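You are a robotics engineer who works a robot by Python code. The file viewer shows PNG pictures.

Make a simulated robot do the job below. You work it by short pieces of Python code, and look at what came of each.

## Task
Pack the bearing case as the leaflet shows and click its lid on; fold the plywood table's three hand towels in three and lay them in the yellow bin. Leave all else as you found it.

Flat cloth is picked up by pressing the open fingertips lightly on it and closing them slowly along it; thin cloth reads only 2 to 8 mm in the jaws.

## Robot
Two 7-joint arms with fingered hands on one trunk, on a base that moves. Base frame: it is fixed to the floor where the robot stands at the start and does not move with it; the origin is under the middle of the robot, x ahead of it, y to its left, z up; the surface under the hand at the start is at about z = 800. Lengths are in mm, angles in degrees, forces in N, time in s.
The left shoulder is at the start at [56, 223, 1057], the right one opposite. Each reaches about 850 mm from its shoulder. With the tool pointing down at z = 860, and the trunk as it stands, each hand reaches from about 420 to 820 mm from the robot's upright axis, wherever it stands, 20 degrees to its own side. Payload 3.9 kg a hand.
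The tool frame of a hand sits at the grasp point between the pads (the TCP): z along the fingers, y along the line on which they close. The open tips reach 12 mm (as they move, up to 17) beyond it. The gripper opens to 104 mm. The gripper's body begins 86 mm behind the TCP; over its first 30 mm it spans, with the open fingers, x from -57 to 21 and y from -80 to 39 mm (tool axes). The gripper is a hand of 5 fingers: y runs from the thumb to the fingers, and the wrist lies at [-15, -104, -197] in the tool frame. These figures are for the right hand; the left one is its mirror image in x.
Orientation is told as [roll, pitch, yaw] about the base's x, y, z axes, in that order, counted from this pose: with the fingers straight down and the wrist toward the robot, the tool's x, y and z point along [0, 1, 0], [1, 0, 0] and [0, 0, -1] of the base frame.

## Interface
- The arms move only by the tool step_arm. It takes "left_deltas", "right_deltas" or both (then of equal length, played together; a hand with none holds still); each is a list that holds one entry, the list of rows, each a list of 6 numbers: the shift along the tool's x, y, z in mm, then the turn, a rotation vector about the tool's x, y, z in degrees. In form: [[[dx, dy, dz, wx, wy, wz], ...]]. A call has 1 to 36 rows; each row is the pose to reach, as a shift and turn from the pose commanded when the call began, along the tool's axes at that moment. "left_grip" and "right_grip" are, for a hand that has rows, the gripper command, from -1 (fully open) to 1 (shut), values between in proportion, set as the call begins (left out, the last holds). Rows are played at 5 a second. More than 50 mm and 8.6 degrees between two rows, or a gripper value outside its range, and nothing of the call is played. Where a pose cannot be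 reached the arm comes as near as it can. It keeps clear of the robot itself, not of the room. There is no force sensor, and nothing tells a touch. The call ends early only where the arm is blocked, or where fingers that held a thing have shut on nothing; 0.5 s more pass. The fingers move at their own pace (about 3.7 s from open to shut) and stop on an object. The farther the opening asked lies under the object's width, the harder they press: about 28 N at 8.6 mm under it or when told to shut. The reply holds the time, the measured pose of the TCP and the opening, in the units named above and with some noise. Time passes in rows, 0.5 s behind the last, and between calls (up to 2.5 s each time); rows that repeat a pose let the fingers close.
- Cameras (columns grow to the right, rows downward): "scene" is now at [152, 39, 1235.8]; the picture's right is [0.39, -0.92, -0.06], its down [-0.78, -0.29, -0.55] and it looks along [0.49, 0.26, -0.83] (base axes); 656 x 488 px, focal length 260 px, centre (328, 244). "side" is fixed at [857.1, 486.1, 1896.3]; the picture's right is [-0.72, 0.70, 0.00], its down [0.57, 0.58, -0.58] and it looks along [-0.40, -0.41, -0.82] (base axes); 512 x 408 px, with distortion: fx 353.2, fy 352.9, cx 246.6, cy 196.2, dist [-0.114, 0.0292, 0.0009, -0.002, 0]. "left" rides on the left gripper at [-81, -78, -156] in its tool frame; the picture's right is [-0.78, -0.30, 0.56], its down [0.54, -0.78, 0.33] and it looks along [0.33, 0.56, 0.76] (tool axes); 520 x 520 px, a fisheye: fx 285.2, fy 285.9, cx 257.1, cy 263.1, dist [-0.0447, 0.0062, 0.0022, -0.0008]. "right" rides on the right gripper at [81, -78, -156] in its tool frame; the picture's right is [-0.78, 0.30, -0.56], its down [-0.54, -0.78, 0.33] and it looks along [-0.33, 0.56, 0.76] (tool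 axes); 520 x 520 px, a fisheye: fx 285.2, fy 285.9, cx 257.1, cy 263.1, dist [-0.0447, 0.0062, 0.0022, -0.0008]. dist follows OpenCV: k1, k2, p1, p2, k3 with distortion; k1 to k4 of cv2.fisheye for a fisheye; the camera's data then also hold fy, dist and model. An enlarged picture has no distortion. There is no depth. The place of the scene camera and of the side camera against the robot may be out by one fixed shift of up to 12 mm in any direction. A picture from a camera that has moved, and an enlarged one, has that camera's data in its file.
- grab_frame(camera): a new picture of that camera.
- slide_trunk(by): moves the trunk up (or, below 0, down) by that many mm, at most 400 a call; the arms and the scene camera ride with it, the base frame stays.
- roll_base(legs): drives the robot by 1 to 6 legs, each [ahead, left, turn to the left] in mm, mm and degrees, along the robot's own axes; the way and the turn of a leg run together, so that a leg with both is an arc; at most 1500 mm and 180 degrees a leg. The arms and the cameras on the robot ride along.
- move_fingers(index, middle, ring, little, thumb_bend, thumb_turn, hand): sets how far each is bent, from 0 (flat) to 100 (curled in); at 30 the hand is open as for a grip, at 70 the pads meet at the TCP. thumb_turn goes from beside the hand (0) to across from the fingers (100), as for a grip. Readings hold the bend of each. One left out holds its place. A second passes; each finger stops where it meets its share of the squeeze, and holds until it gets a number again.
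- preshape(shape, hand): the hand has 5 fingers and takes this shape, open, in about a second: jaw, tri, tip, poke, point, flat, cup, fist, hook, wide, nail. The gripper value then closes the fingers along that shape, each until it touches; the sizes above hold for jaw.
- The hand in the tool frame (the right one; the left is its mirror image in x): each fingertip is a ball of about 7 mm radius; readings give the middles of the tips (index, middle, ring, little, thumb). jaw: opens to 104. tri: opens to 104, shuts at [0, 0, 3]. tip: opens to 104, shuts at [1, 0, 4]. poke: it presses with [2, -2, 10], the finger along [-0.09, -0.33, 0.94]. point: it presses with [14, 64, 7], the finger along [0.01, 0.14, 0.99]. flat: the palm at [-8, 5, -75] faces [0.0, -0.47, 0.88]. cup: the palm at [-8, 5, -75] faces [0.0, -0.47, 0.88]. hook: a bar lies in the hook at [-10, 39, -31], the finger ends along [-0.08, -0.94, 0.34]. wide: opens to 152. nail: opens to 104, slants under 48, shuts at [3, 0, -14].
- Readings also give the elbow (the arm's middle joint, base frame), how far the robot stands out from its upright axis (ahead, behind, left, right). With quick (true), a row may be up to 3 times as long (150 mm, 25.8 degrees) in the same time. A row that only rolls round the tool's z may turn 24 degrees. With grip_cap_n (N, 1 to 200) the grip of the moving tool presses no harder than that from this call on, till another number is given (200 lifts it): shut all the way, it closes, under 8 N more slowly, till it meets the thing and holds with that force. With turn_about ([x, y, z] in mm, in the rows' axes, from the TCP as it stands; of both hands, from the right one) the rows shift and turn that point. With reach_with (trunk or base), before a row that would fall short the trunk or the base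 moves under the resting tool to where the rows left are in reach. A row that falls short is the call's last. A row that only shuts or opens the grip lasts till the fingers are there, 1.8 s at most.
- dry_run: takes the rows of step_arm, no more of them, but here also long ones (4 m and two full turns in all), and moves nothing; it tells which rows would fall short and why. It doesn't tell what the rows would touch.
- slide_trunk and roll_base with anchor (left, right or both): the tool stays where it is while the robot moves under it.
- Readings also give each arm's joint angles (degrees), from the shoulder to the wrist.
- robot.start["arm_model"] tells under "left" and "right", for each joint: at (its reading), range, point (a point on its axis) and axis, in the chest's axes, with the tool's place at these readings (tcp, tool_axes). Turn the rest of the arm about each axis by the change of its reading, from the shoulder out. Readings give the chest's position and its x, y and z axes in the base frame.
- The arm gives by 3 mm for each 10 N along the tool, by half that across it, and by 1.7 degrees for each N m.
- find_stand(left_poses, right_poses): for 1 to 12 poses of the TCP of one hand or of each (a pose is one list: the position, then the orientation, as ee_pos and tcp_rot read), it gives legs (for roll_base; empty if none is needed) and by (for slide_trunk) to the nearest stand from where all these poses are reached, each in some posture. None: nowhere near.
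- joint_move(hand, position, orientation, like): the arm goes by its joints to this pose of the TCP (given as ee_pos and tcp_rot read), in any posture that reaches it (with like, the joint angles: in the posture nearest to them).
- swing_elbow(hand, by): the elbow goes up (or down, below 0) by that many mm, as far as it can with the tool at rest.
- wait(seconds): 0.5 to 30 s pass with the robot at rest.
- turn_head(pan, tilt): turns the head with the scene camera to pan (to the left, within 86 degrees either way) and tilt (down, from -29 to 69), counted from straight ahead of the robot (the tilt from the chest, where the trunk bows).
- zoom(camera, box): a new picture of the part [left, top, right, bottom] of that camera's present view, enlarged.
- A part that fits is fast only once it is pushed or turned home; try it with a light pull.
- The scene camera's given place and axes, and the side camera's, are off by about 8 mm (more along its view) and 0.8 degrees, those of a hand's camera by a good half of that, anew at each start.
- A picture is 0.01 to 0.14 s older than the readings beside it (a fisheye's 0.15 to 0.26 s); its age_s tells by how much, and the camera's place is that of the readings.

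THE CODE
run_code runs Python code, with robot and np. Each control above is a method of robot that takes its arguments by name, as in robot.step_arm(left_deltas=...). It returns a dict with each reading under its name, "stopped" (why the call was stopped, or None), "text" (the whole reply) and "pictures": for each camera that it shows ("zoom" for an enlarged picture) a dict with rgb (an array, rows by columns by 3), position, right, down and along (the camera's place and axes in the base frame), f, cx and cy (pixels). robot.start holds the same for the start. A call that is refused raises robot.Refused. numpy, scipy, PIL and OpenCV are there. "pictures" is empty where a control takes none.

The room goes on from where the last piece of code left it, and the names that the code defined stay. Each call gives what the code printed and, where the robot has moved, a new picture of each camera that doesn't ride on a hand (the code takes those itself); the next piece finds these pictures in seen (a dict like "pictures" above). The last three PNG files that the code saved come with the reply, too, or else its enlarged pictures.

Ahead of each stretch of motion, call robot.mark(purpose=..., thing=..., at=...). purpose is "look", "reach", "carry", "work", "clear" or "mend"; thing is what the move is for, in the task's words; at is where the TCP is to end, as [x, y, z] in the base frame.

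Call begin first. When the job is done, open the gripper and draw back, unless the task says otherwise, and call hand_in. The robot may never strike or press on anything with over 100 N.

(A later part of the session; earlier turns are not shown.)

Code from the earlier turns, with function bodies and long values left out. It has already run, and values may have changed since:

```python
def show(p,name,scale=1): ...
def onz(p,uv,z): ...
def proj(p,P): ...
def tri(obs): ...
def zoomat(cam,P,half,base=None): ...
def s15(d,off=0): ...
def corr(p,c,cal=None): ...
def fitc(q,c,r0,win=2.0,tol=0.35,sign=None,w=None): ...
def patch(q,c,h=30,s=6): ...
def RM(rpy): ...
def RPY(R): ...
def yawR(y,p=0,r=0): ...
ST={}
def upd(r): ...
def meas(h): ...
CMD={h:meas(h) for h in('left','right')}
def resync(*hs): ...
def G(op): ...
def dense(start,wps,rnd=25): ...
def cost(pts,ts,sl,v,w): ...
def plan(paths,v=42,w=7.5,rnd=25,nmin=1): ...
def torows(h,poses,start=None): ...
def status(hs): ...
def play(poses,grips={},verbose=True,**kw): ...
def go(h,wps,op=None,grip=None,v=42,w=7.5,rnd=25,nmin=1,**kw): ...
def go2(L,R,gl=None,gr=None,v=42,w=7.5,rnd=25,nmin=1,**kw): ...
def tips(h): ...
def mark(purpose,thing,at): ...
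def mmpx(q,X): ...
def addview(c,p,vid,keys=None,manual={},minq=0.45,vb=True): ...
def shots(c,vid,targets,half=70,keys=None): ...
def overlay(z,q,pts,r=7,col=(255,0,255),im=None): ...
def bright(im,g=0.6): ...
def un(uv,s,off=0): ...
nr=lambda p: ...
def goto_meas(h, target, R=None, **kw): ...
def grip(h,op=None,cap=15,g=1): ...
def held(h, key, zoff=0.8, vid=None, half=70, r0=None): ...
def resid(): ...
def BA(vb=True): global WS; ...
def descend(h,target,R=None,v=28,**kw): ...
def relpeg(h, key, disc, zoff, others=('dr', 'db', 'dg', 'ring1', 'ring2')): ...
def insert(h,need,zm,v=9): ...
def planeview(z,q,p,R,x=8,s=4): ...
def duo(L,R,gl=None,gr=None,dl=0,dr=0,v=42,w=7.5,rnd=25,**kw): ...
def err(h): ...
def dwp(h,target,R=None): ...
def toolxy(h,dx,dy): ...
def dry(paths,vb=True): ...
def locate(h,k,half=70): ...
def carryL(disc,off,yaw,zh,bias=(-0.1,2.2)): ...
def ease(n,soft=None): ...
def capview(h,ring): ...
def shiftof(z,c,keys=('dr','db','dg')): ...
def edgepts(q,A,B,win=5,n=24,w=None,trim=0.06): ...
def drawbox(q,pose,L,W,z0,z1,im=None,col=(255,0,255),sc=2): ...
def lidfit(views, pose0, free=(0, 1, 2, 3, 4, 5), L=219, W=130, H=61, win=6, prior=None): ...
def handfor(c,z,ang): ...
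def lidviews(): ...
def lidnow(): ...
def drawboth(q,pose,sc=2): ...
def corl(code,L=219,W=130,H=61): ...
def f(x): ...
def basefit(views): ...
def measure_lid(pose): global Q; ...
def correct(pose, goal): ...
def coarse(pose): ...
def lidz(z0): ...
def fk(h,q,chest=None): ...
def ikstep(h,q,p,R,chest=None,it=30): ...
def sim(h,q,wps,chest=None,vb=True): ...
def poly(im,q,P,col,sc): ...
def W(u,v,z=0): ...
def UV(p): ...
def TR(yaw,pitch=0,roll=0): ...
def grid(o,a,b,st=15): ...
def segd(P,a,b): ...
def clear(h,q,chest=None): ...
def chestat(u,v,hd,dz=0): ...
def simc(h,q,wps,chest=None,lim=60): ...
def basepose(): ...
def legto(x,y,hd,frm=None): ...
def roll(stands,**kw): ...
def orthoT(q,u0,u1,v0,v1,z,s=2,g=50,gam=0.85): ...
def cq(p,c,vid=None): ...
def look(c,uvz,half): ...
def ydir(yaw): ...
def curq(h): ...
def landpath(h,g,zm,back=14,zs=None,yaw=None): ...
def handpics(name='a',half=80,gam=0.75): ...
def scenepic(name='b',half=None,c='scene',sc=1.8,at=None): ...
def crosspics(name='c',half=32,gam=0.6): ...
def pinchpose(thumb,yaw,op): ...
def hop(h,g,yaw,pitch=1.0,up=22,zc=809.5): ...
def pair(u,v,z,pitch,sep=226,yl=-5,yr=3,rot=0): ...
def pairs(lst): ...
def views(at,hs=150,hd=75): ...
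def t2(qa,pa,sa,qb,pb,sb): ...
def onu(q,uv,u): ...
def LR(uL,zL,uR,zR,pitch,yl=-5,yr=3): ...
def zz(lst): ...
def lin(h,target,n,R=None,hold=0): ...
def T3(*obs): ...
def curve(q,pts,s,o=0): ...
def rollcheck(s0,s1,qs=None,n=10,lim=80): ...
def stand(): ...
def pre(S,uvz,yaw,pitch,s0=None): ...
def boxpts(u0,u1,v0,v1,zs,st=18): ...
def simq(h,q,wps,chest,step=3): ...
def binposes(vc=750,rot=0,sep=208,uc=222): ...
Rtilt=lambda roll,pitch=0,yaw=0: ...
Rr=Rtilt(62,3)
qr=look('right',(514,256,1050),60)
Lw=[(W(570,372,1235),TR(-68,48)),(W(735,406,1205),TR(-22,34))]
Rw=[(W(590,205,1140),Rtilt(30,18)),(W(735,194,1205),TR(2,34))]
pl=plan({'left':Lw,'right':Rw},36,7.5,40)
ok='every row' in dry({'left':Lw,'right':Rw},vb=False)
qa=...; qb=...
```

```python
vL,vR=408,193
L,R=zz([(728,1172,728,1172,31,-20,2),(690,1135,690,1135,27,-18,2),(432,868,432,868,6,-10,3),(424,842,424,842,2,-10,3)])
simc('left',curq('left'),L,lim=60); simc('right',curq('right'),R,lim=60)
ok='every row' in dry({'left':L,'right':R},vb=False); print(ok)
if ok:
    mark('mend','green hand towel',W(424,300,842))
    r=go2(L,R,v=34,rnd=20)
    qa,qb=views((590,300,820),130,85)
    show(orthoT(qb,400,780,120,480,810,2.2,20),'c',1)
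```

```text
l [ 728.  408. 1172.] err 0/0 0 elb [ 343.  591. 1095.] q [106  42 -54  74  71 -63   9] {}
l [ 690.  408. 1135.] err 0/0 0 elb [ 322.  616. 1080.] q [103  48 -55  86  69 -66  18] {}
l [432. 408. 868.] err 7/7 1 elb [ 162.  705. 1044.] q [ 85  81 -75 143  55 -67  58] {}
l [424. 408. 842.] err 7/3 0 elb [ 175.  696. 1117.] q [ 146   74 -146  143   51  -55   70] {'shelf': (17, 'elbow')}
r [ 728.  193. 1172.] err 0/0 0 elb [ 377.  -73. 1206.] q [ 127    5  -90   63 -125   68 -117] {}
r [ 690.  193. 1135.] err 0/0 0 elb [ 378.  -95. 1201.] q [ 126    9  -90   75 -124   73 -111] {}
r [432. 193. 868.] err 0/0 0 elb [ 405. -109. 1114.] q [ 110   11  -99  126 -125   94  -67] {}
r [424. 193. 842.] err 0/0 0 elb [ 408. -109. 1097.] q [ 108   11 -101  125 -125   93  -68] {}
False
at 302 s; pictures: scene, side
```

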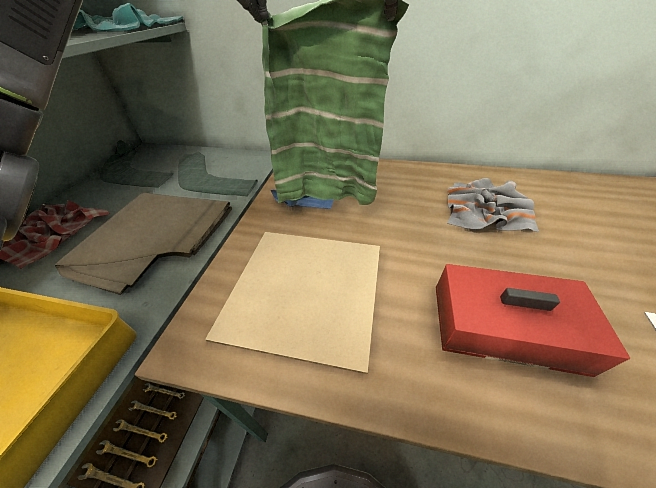

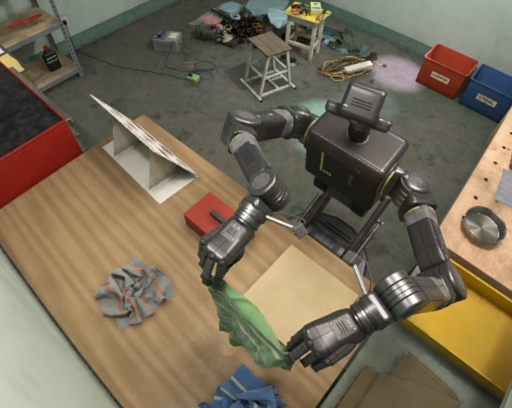

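```python
L,R=zz([(728,1172,728,1172,31,-20,2),(690,1135,690,1135,26,-20,2),(438,878,438,878,-9,-20,3),(425,848,425,848,-13,-20,3)])
simc('left',curq('left'),L,lim=60); simc('right',curq('right'),R,lim=60)
ok='every row' in dry({'left':L,'right':R},vb=False); print(ok)
if ok:
    mark('mend','green hand towel',W(424,300,842))
    r=go2(L,R,v=34,rnd=20)
    qa,qb=views((590,300,820),130,85)
    show(orthoT(qb,400,780,120,480,810,2.2,20),'c',1)
```

```text
l [ 728.  408. 1172.] err 0/0 0 elb [ 343.  591. 1095.] q [106  42 -54  74  71 -63   9] {}
l [ 690.  408. 1135.] err 0/0 0 elb [ 324.  614. 1081.] q [103  48 -55  84  72 -67  15] {}
l [438. 408. 878.] err 0/0 0 elb [ 206.  691. 1032.] q [ 84  73 -65 132  76 -79  39] {}
l [425. 408. 848.] err 0/0 0 elb [ 207.  690. 1025.] q [ 81  72 -67 133  74 -79  40] {}
r [ 728.  193. 1172.] err 0/0 0 elb [ 377.  -73. 1206.] q [ 127    5  -90   63 -125   68 -117] {}
r [ 690.  193. 1135.] err 0/0 0 elb [ 378.  -93. 1201.] q [ 126    8  -90   74 -123   73 -112] {}
r [438. 193. 878.] err 0/0 0 elb [ 402. -126. 1115.] q [ 110   14  -94  116 -109   89  -81] {}
r [425. 193. 848.] err 0/0 0 elb [ 405. -124. 1096.] q [ 107   14  -95  116 -109   87  -80] {}
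True
left pos [394.9 432.5 850. ] rot [ -0.2  12.3 -15.9] err [-1.37 -3.46  2.  ] open 0.0 elbow [159.0, 702.0, 1024.0] t 306.1
right pos [410.8 222.3 850.5] rot [-0.2 12.6  7.2] err [-0.09  0.84  2.5 ] open 0.0 elbow [409.0, -97.0, 1100.0] t 306.1
at 307 s; pictures: scene, side, a.png, b.png, c.png
```

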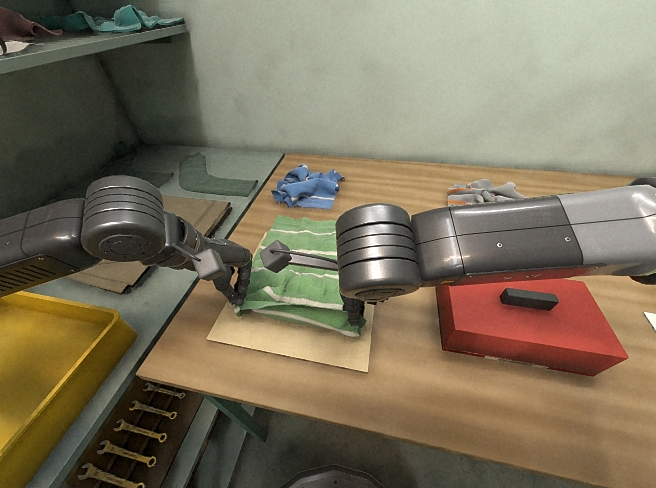

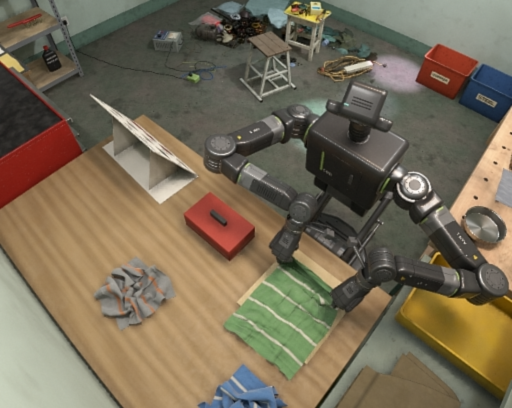

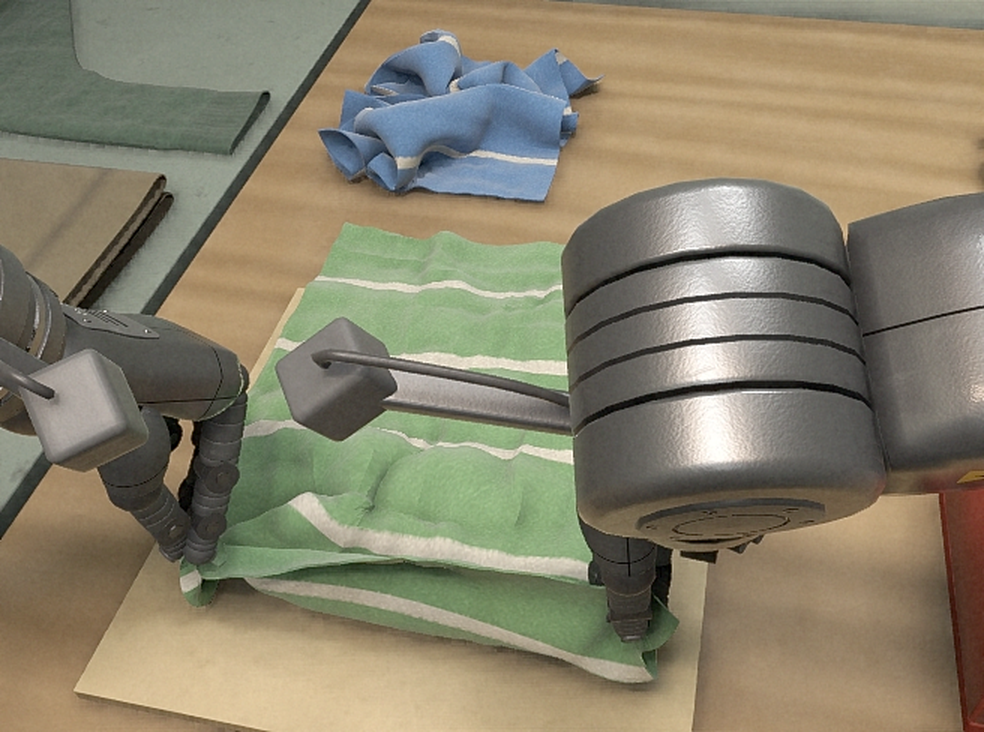

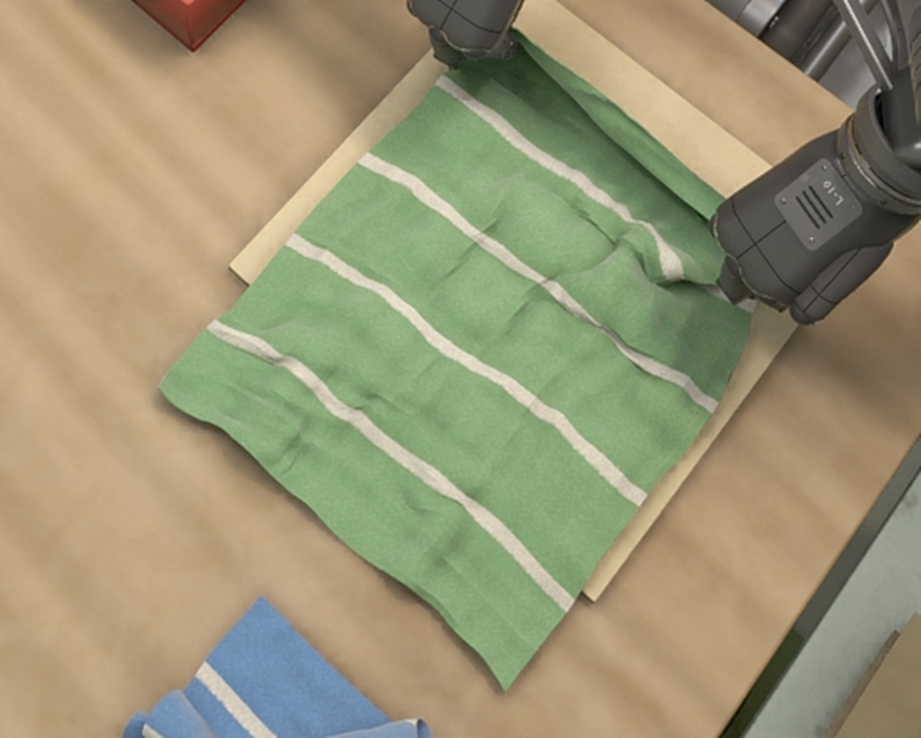

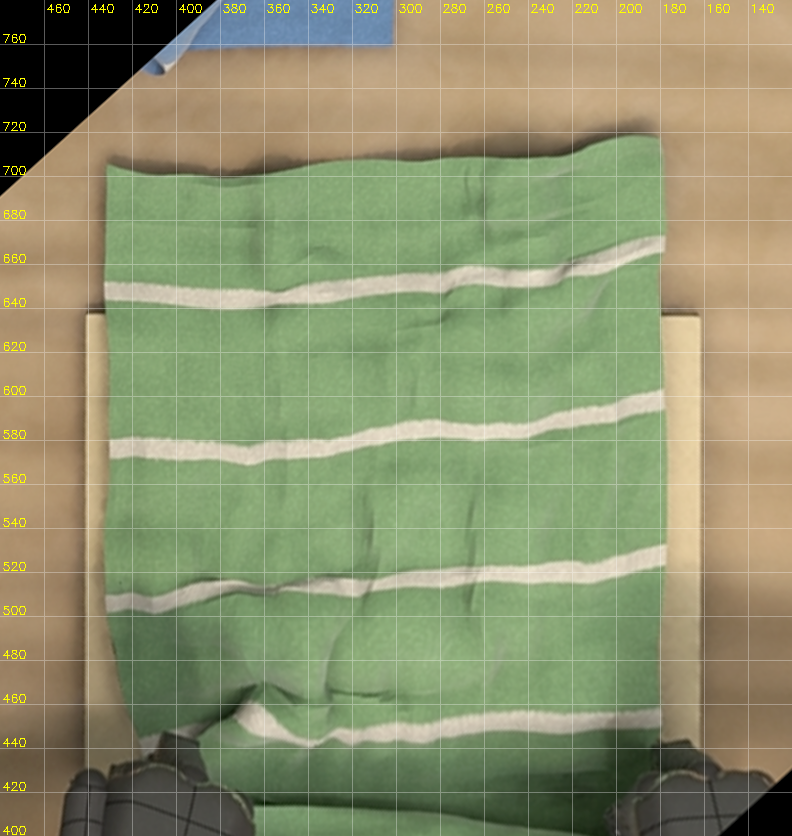

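```python
Lw=[(W(432,409,885),TR(-18,-10)),(W(520,409,880),TR(-11,-2)),(W(577,409,845),TR(-8,1))]
Rw=[(W(432,193,885),TR(4,-10)),(W(530,198,880),TR(7,-2)),(W(596,203,845),TR(8,1))]
mark('reach','green hand towel',W(586,305,816))
r=duo(Lw,Rw,gl=G(44),gr=G(44),dl=3,dr=3,v=34)
qa,qb=views((560,300,820),130,85)
handpics('c',110)
```

```text
left pos [544.9 445.8 845.9] rot [ 0.  -1.  -4.2] err [-2.95 -1.5   0.9 ] open 44.0 elbow [218.0, 674.0, 1002.0] t 310.4
right pos [579.8 242.  848.1] rot [ 0.1 -1.  12.1] err [-1.01 -1.07  3.1 ] open 44.4 elbow [412.0, -91.0, 1085.0] t 310.4
at 310 s; pictures: scene, side, a.png, b.png, c.png
```

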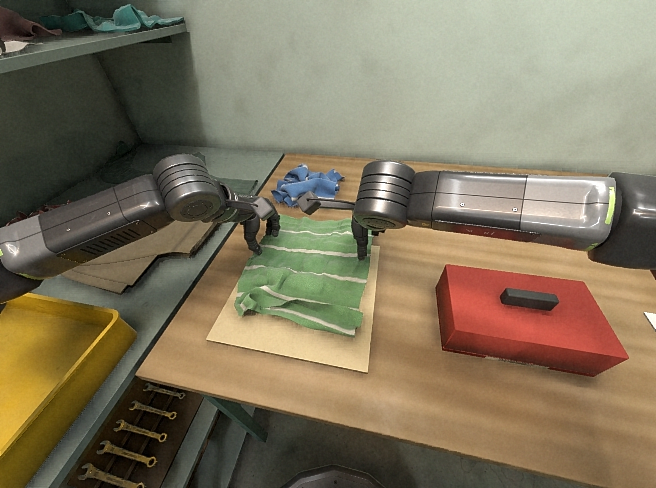

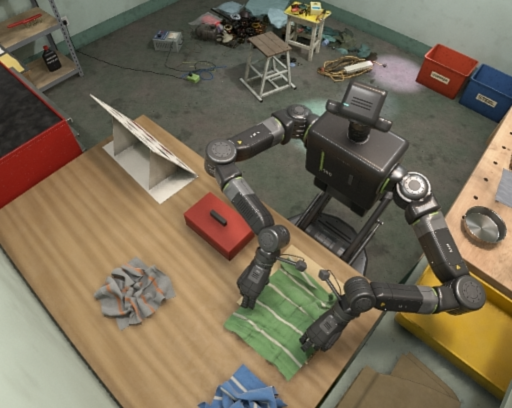

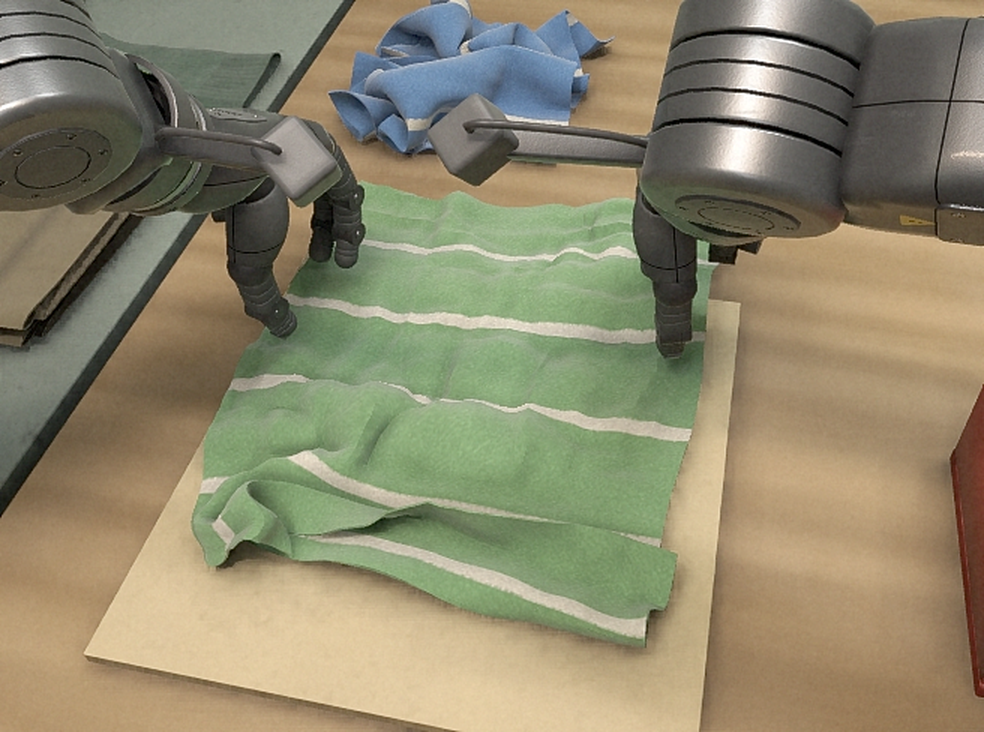

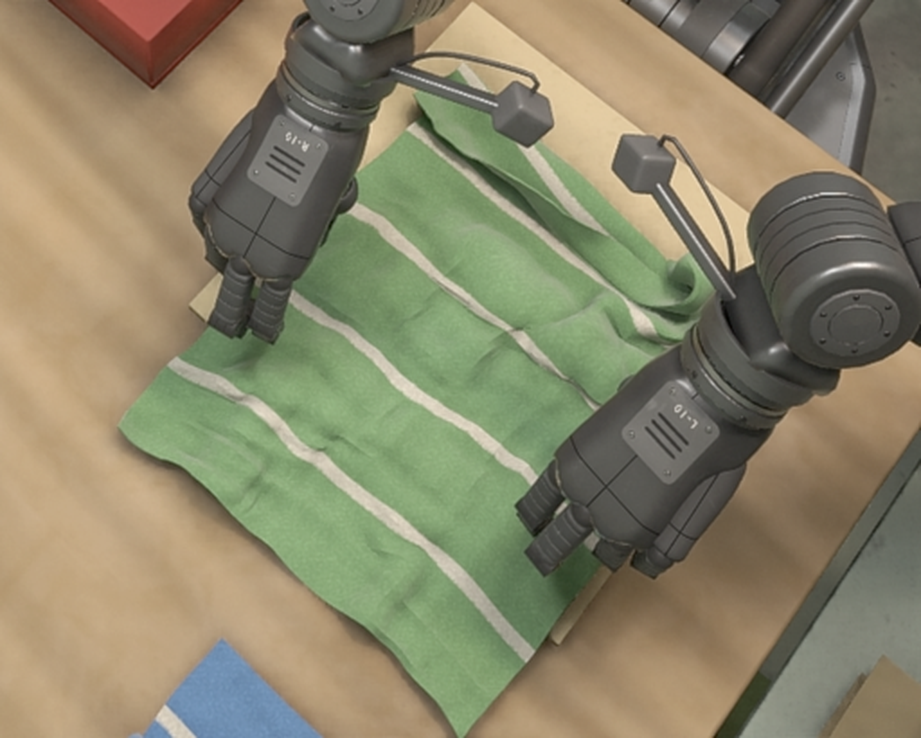

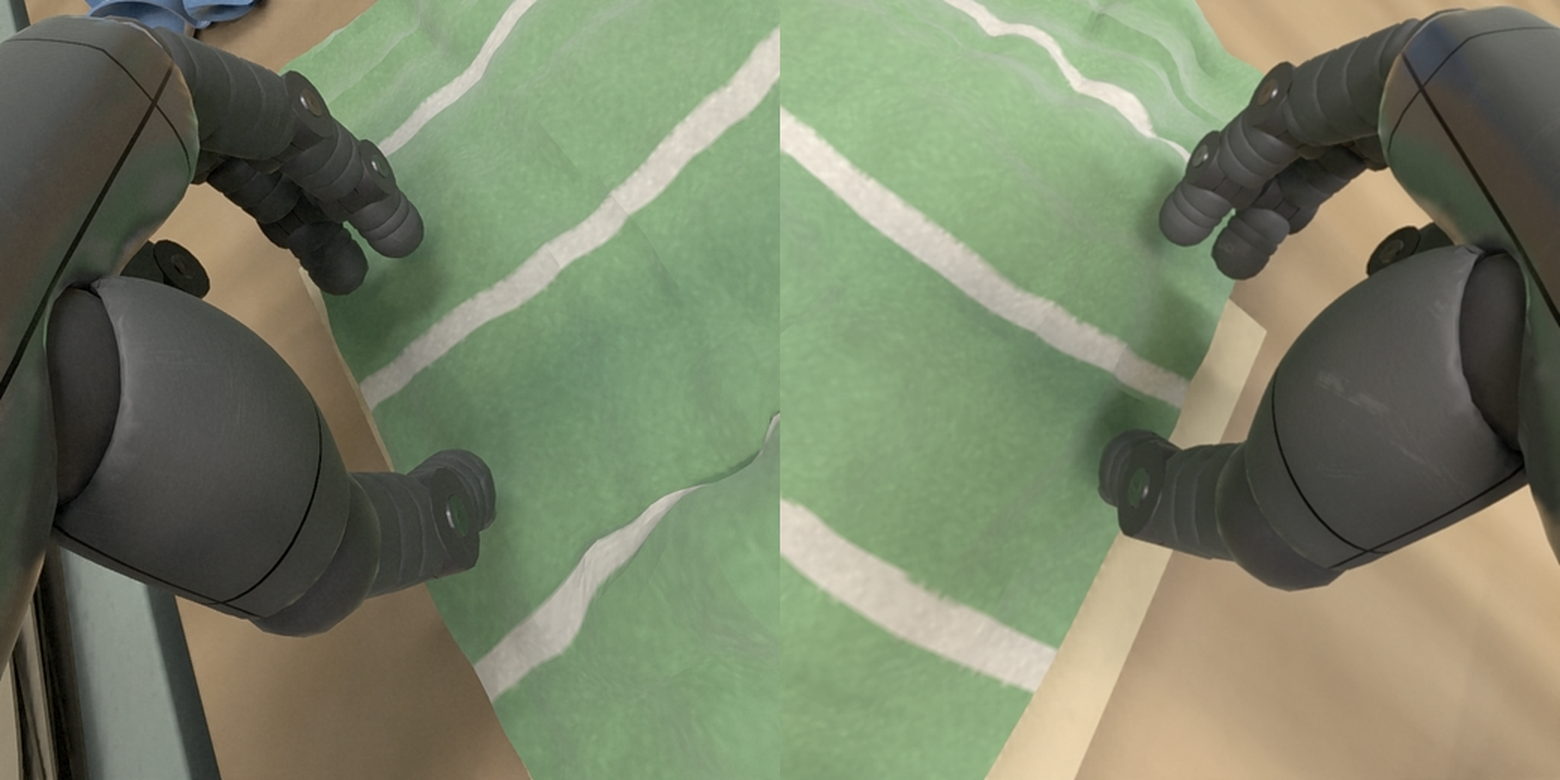

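```python
def hq(half=110):
    return {h:cq(zoomat(h,meas(h)[0]+meas(h)[1]@[0,0,5],half),h) for h in('left','right')}
H=hq()
for h,o,ps in(('left',0,[(367,395),(440,340)]),('right',780,[(1183,392),(1120,362)])):
    print(h,[UV(onz(H[h],un(p,1.5,o),811.5)).round(1) for p in ps],UV(meas(h)[0]).round(1))
def pinch2(zc,rows=9,op=16):
    play({h:[CMD[h]]*rows for h in('left','right')},{h:G(op) for h in('left','right')},verbose=False,grip_cap_n=7)
    r=play({h:[CMD[h]]*5 for h in('left','right')},{h:1 for h in('left','right')},grip_cap_n=20); print(ST['left_fingertips'],ST['right_fingertips']); return r
```

```text
left [array([588.3, 436.6, 811.5]), array([587.4, 410.8, 811.5])] [574.  407.7 845.9]
right [array([602.2, 179. , 811.5]), array([597.6, 199.4, 811.5])] [594.9 202.  848.1]
at 310 s; pictures: 910_zoom.png, 912_zoom.png
```

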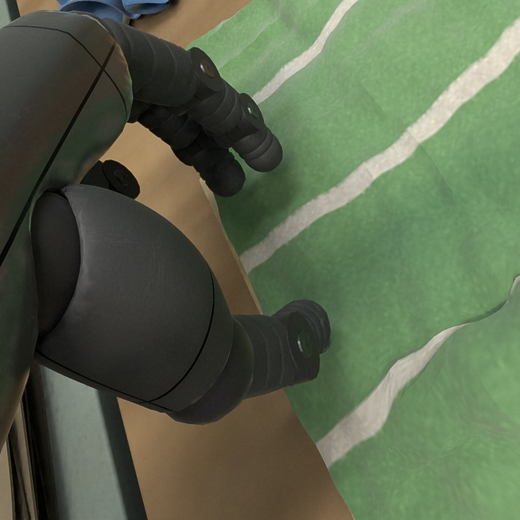

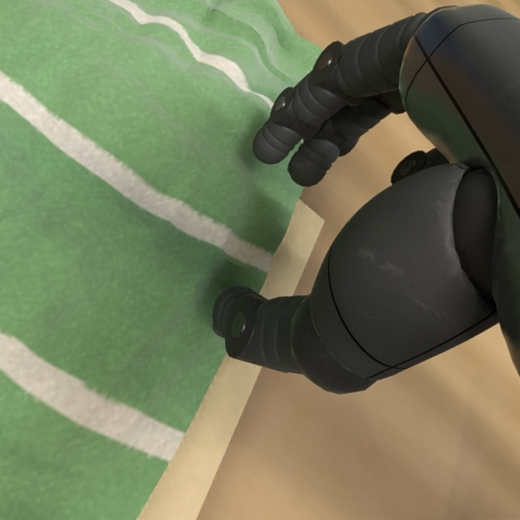

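```python
T3((qa,(286,299),1.5,0),(H['left'],(367,395),1.5,0)); T3((qa,(705,337),1.5,0),(H['right'],(1183,392),1.5,780),(qb,(291,297),1.8,0))
T3((qa,(231,385),1.5,0),(H['left'],(486,680),1.5,0))
for p in [(738,303),(84,657)]: print(UV(onz(qa,un(p,1.5),809.3)).round(1))
print(UV(onz(H['right'],un((1266,332),1.5,780),809.3)).round(1))
```

```text
[587.4 435.6 813.2] [0.1, 0.1]
[594.2 190.4 820.5] [10.8, 6.6, 16.6]
[517.  439.7 812.8] [0.5, 0.5]
[635.3 162.5 809.3]
[355.9 440.5 809.3]
[636.9 161.4 809.3]
at 310 s; pictures: none, as the robot has not moved
```

```python
r=go2([(W(589,413,832),None),(W(589,413,815.5),None)],[(W(598,204,832),None),(W(598,204,814),None)],v=14,rnd=5)
r=pinch2(0)
mark('work','green hand towel',W(590,305,1080))
r=go2([(W(589,413,870),None)],[(W(595,204,869),None)],v=18,rnd=0)
qa,qb=views((590,300,840),120,80)
crosspics('c',55)
```

```text
left pos [556.6 449.9 820.7] rot [ 0.  -1.  -4.2] err [-2.95 -2.2   5.2 ] open 44.4 elbow [221.0, 670.0, 991.0] t 311.7
right pos [581.9 243.5 821. ] rot [ 0.2 -1.3 12.1] err [-0.84 -0.7   7.  ] open 44.8 elbow [413.0, -87.0, 1069.0] t 311.7
left pos [557.3 450.4 820.3] rot [-0.1 -1.3 -4.2] err [-2.25 -1.7   4.8 ] open 0.0 elbow [220.0, 670.0, 991.0] t 316.4
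right pos [582.8 243.6 820. ] rot [ 0.2 -1.7 12.1] err [ 0.06 -0.6   6.  ] open 2.2 elbow [413.0, -87.0, 1068.1] t 316.4
[[-11.0, 4.0, 3.4], [8.7, 3.4, 1.8], [25.2, -5.0, -65.6], [38.0, -4.6, -71.4], [-2.2, -7.7, 0.7]] [[9.9, 4.8, 4.3], [-5.7, 5.4, 3.1], [-25.1, -4.7, -65.7], [-37.1, -4.1, -69.7], [1.2, -8.9, 1.9]]
left pos [556.9 450.2 871.5] rot [ 0.  -1.  -4.2] err [-2.65 -1.9   1.5 ] open 0.0 elbow [226.0, 670.0, 1012.0] t 318.0
right pos [578.7 242.8 872.1] rot [ 0.1 -1.4 12.1] err [-1.05 -1.2   3.1 ] open 1.5 elbow [410.0, -92.0, 1098.0] t 318.0
at 318 s; pictures: scene, side, a.png, b.png, c.png
```

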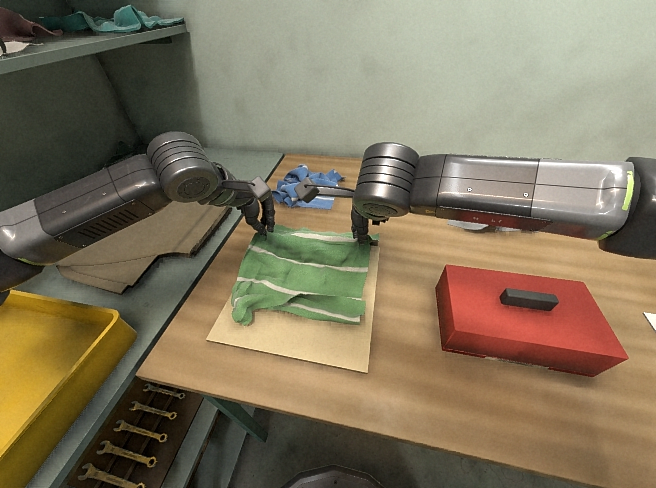

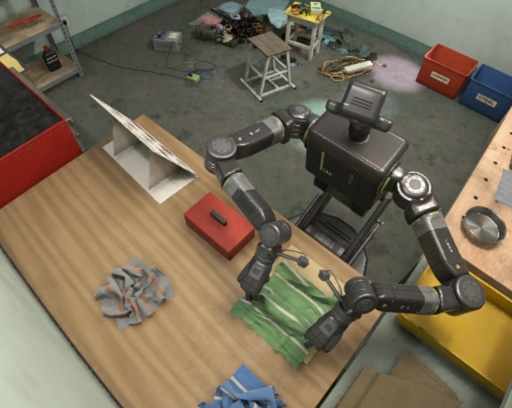

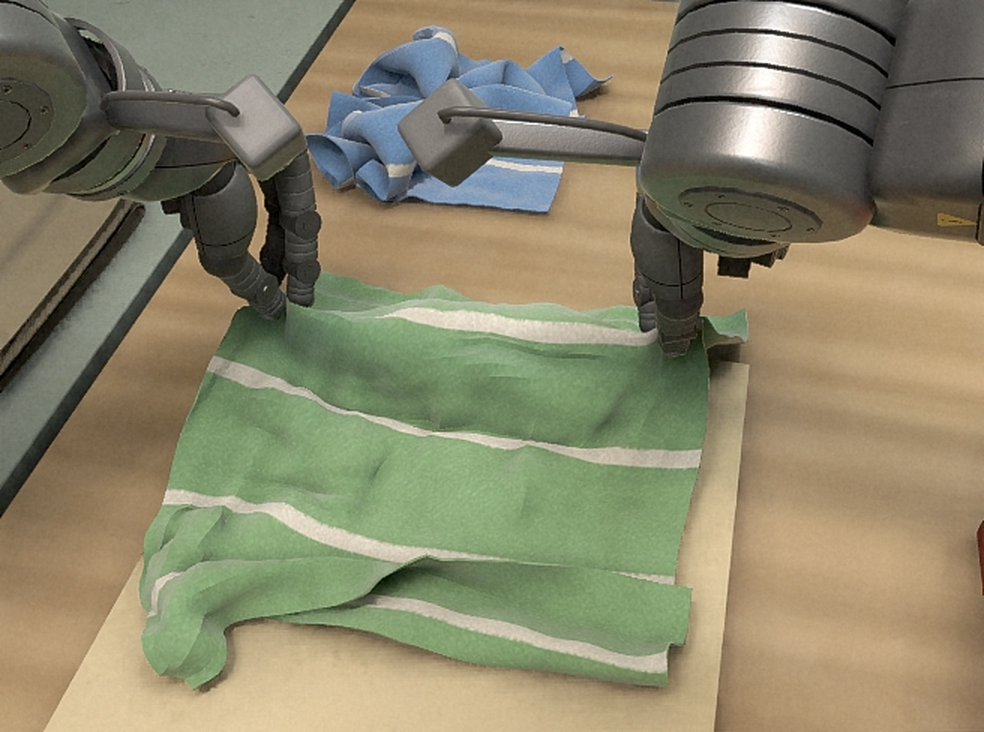

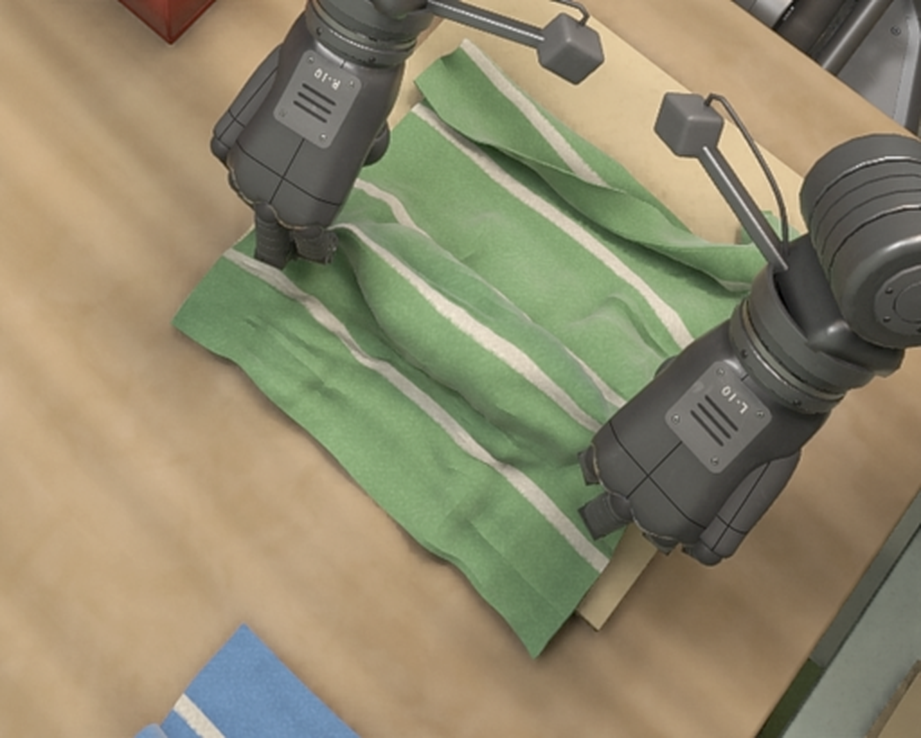

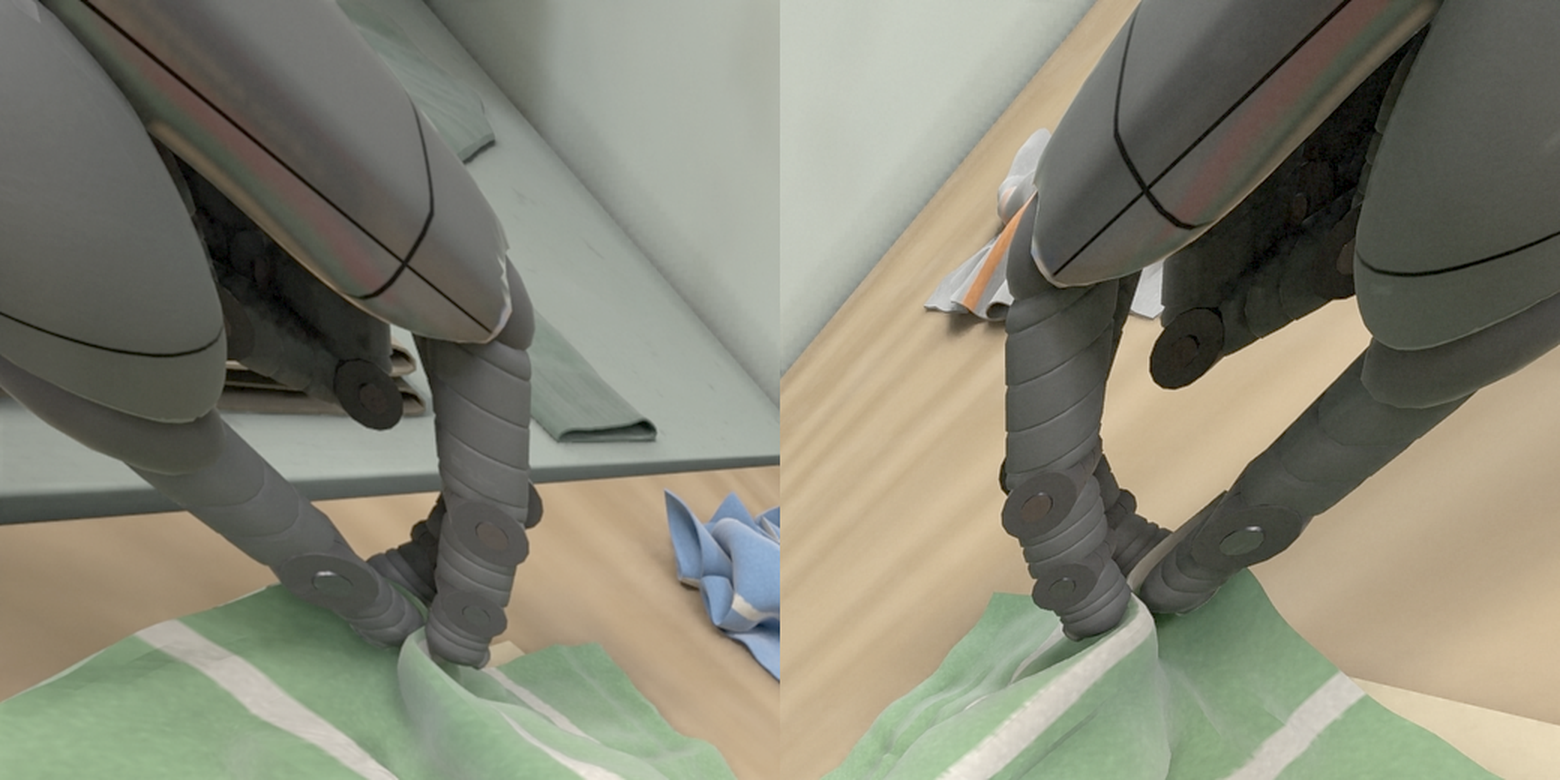

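```python
vL,vR=410,199
L,R=zz([(595,1000,597,999,10,-7,7),(712,1106,712,1105,20,-7,7)])
simc('left',curq('left'),L,lim=60); simc('right',curq('right'),R,lim=60)
r=go2(L,R,v=36,rnd=60)
qa,qb=views((712,305,970),125,70)
ql=robot.grab_frame(camera='left')['pictures']['left']; qr=robot.grab_frame(camera='right')['pictures']['right']
show(np.hstack([bright(ql['rgb'],0.75),bright(qr['rgb'],0.75)]),'c',1.5)
```

```text
l [ 595.  410. 1000.] err 0/0 0 elb [ 282.  651. 1050.] q [ 94  58 -61 110  64 -80  42] {}
l [ 712.  410. 1106.] err 0/0 0 elb [ 343.  591. 1088.] q [104  43 -60  81  60 -74  28] {}
r [597. 199. 999.] err 0/0 0 elb [ 389. -126. 1159.] q [ 118   14  -91   95 -117   79 -103] {}
r [ 712.  199. 1105.] err 0/0 0 elb [ 387.  -82. 1182.] q [ 122    6  -89   65 -117   68 -123] {}
left pos [ 679.9  455.5 1107.6] rot [  0.2 -20.   -2.9] err [-2.56 -1.98  1.6 ] open 0.0 elbow [301.0, 612.0, 1089.0] t 320.7
right pos [ 695.6  245.6 1108.8] rot [  0.  -20.2  11.2] err [-1.22 -1.37  3.8 ] open 1.5 elbow [387.0, -60.0, 1187.0] t 320.7
at 322 s; pictures: scene, side, a.png, b.png, c.png
```

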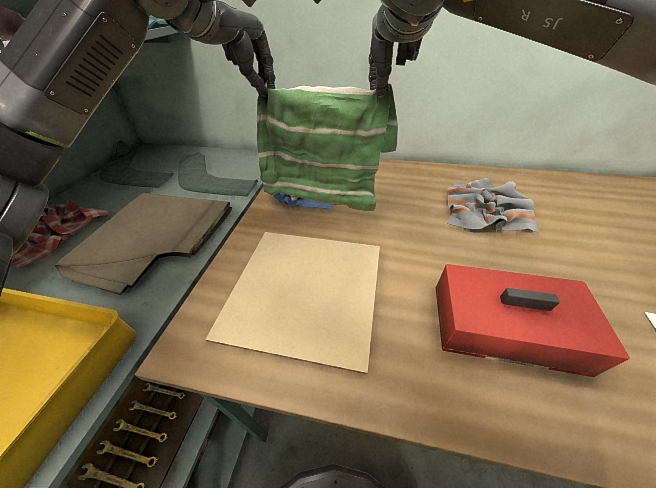

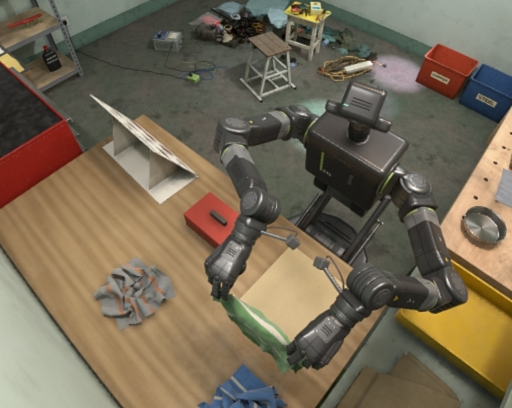

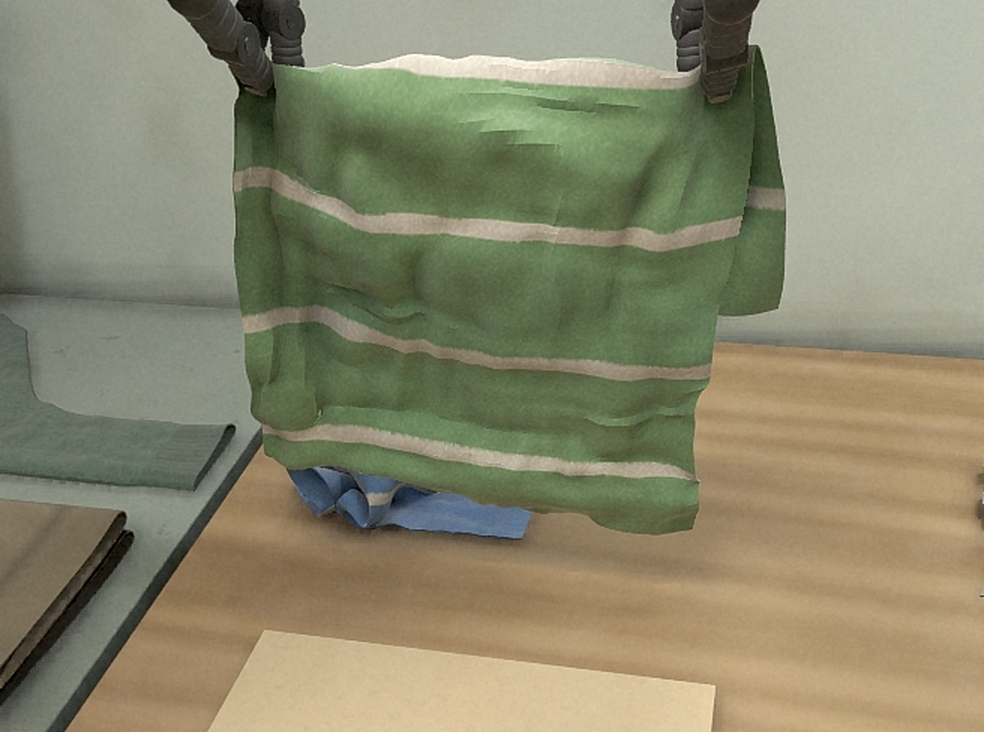

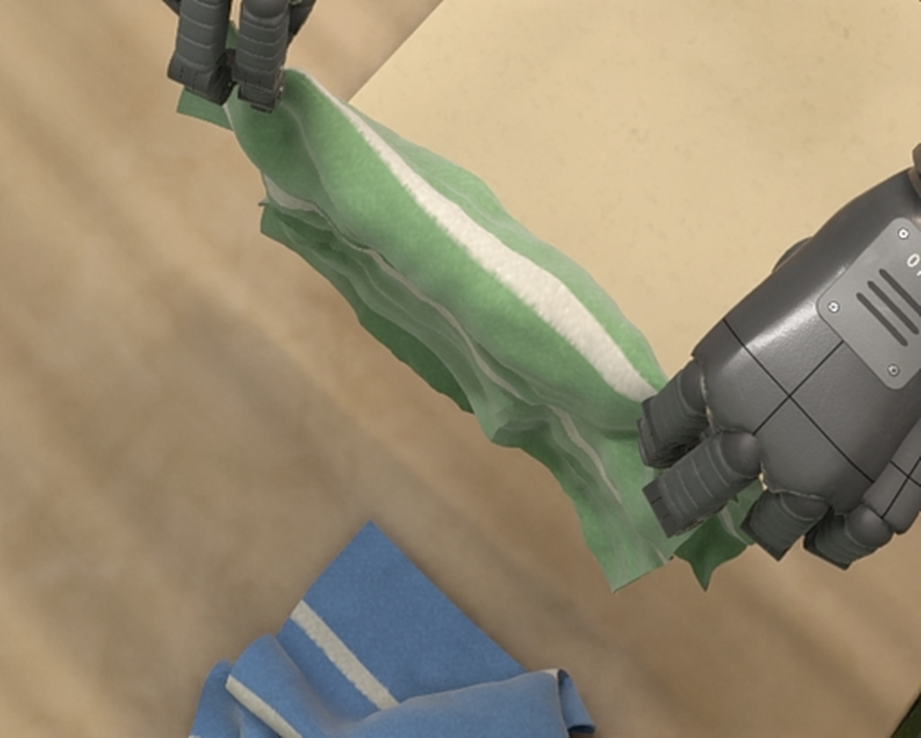

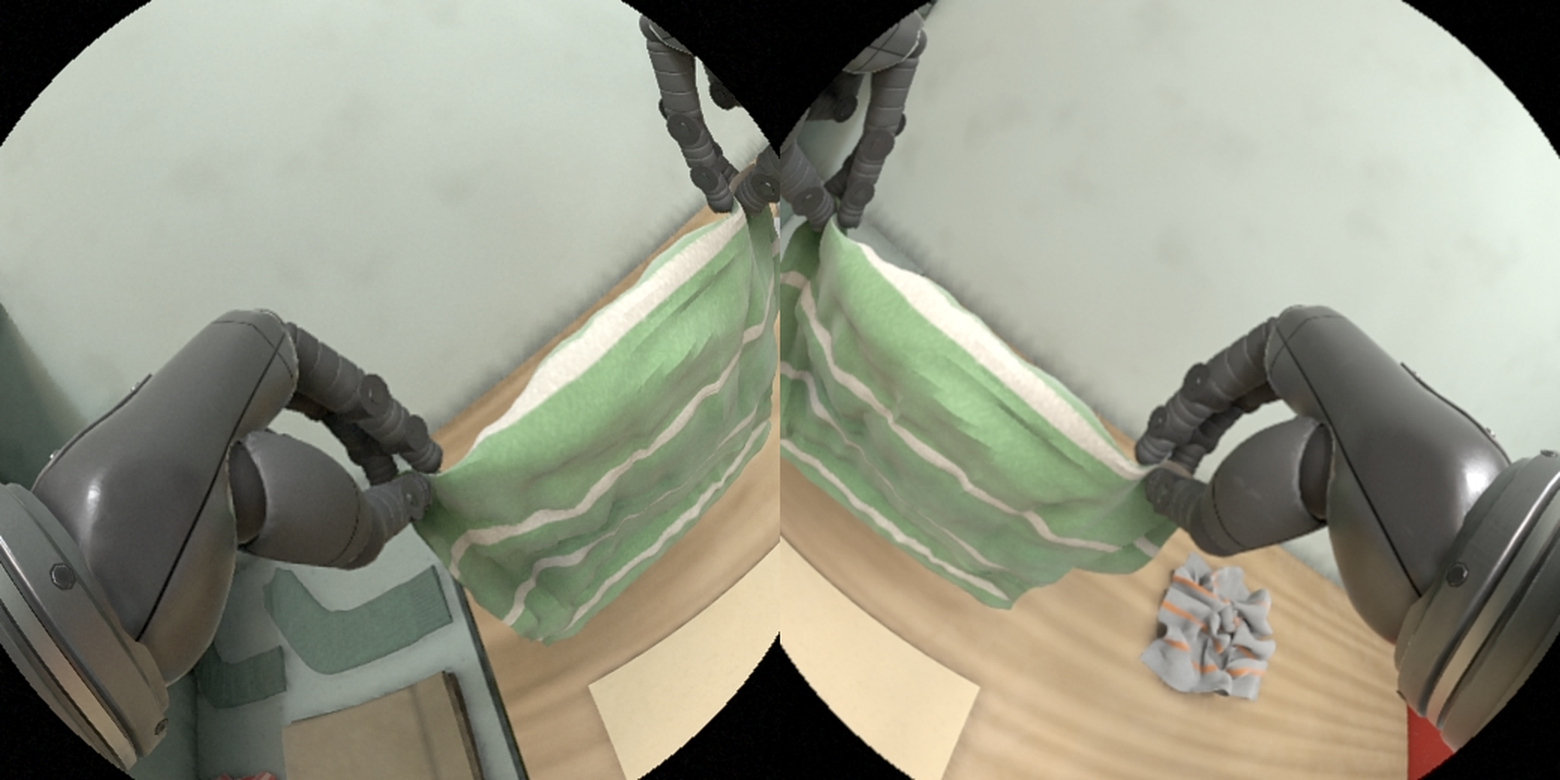

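```python
for p in [(236,181),(246,327),(263,432),(268,455),(742,226),(711,373),(696,478),(694,528),(480,228),(480,358),(490,460),(490,502)]: print(p,onu(qa,un(p,1.5),715))
T3((qa,(780,308),1.5,0),(qb,(178,111),1.8,0))
T3((qa,(694,528),1.5,0),(qb,(261,232),1.8,0))
for p in [(612,591),(707,590),(495,443)]: print('side',p,UV(onz(qb,un(p,1.8),975)).round(),UV(onz(qb,un(p,1.8),860)).round())
```

```text
(236, 181) [ 715.  435. 1051.]
(246, 327) [715. 448. 971.]
(263, 432) [715. 452. 902.]
(268, 455) [715. 453. 886.]
(742, 226) [ 715.  178. 1040.]
(711, 373) [715. 185. 963.]
(696, 478) [715. 187. 896.]
(694, 528) [715. 185. 861.]
(480, 228) [ 715.  307. 1033.]
(480, 358) [715. 311. 962.]
(490, 460) [715. 309. 896.]
(490, 502) [715. 310. 866.]
[719.6 155.9 998.3] [1.4, 1.4]
[709.2 185.8 864.8] [1.4, 1.4]
side (612, 591) [734. 407. 975.] [715. 404. 860.]
side (707, 590) [710. 434. 975.] [688. 434. 860.]
side (495, 443) [724. 339. 975.] [704. 328. 860.]
at 322 s; pictures: none, as the robot has not moved
```

```python
Lw=[(W(712,403,1058),TR(-7,18)),(W(680,403,1026),TR(-7,15)),(W(625,410,972),TR(-7,10)),(W(600,426,956),TR(-7,8))]
Rw=[(W(712,192,1057),TR(7,18)),(W(680,192,1025),TR(7,15)),(W(625,199,968),TR(7,10)),(W(600,215,945),TR(7,8))]
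r=go2(Lw,Rw,v=28,rnd=15)
qa,qb=views((630,305,860),105,75)
show(orthoT(qb,520,760,130,480,810,2.4,20),'c',1)
```

```text
left pos [566.4 464.1 957.1] rot [ 0.  -8.  -2.9] err [-3.24 -1.72  1.1 ] open 0.0 elbow [223.0, 675.0, 1037.0] t 326.1
right pos [582.4 254.6 948. ] rot [ 0.3 -8.4 11.1] err [-1.59 -0.71  3.  ] open 1.5 elbow [403.0, -87.0, 1138.0] t 326.1
at 326 s; pictures: scene, side, a.png, b.png, c.png
```

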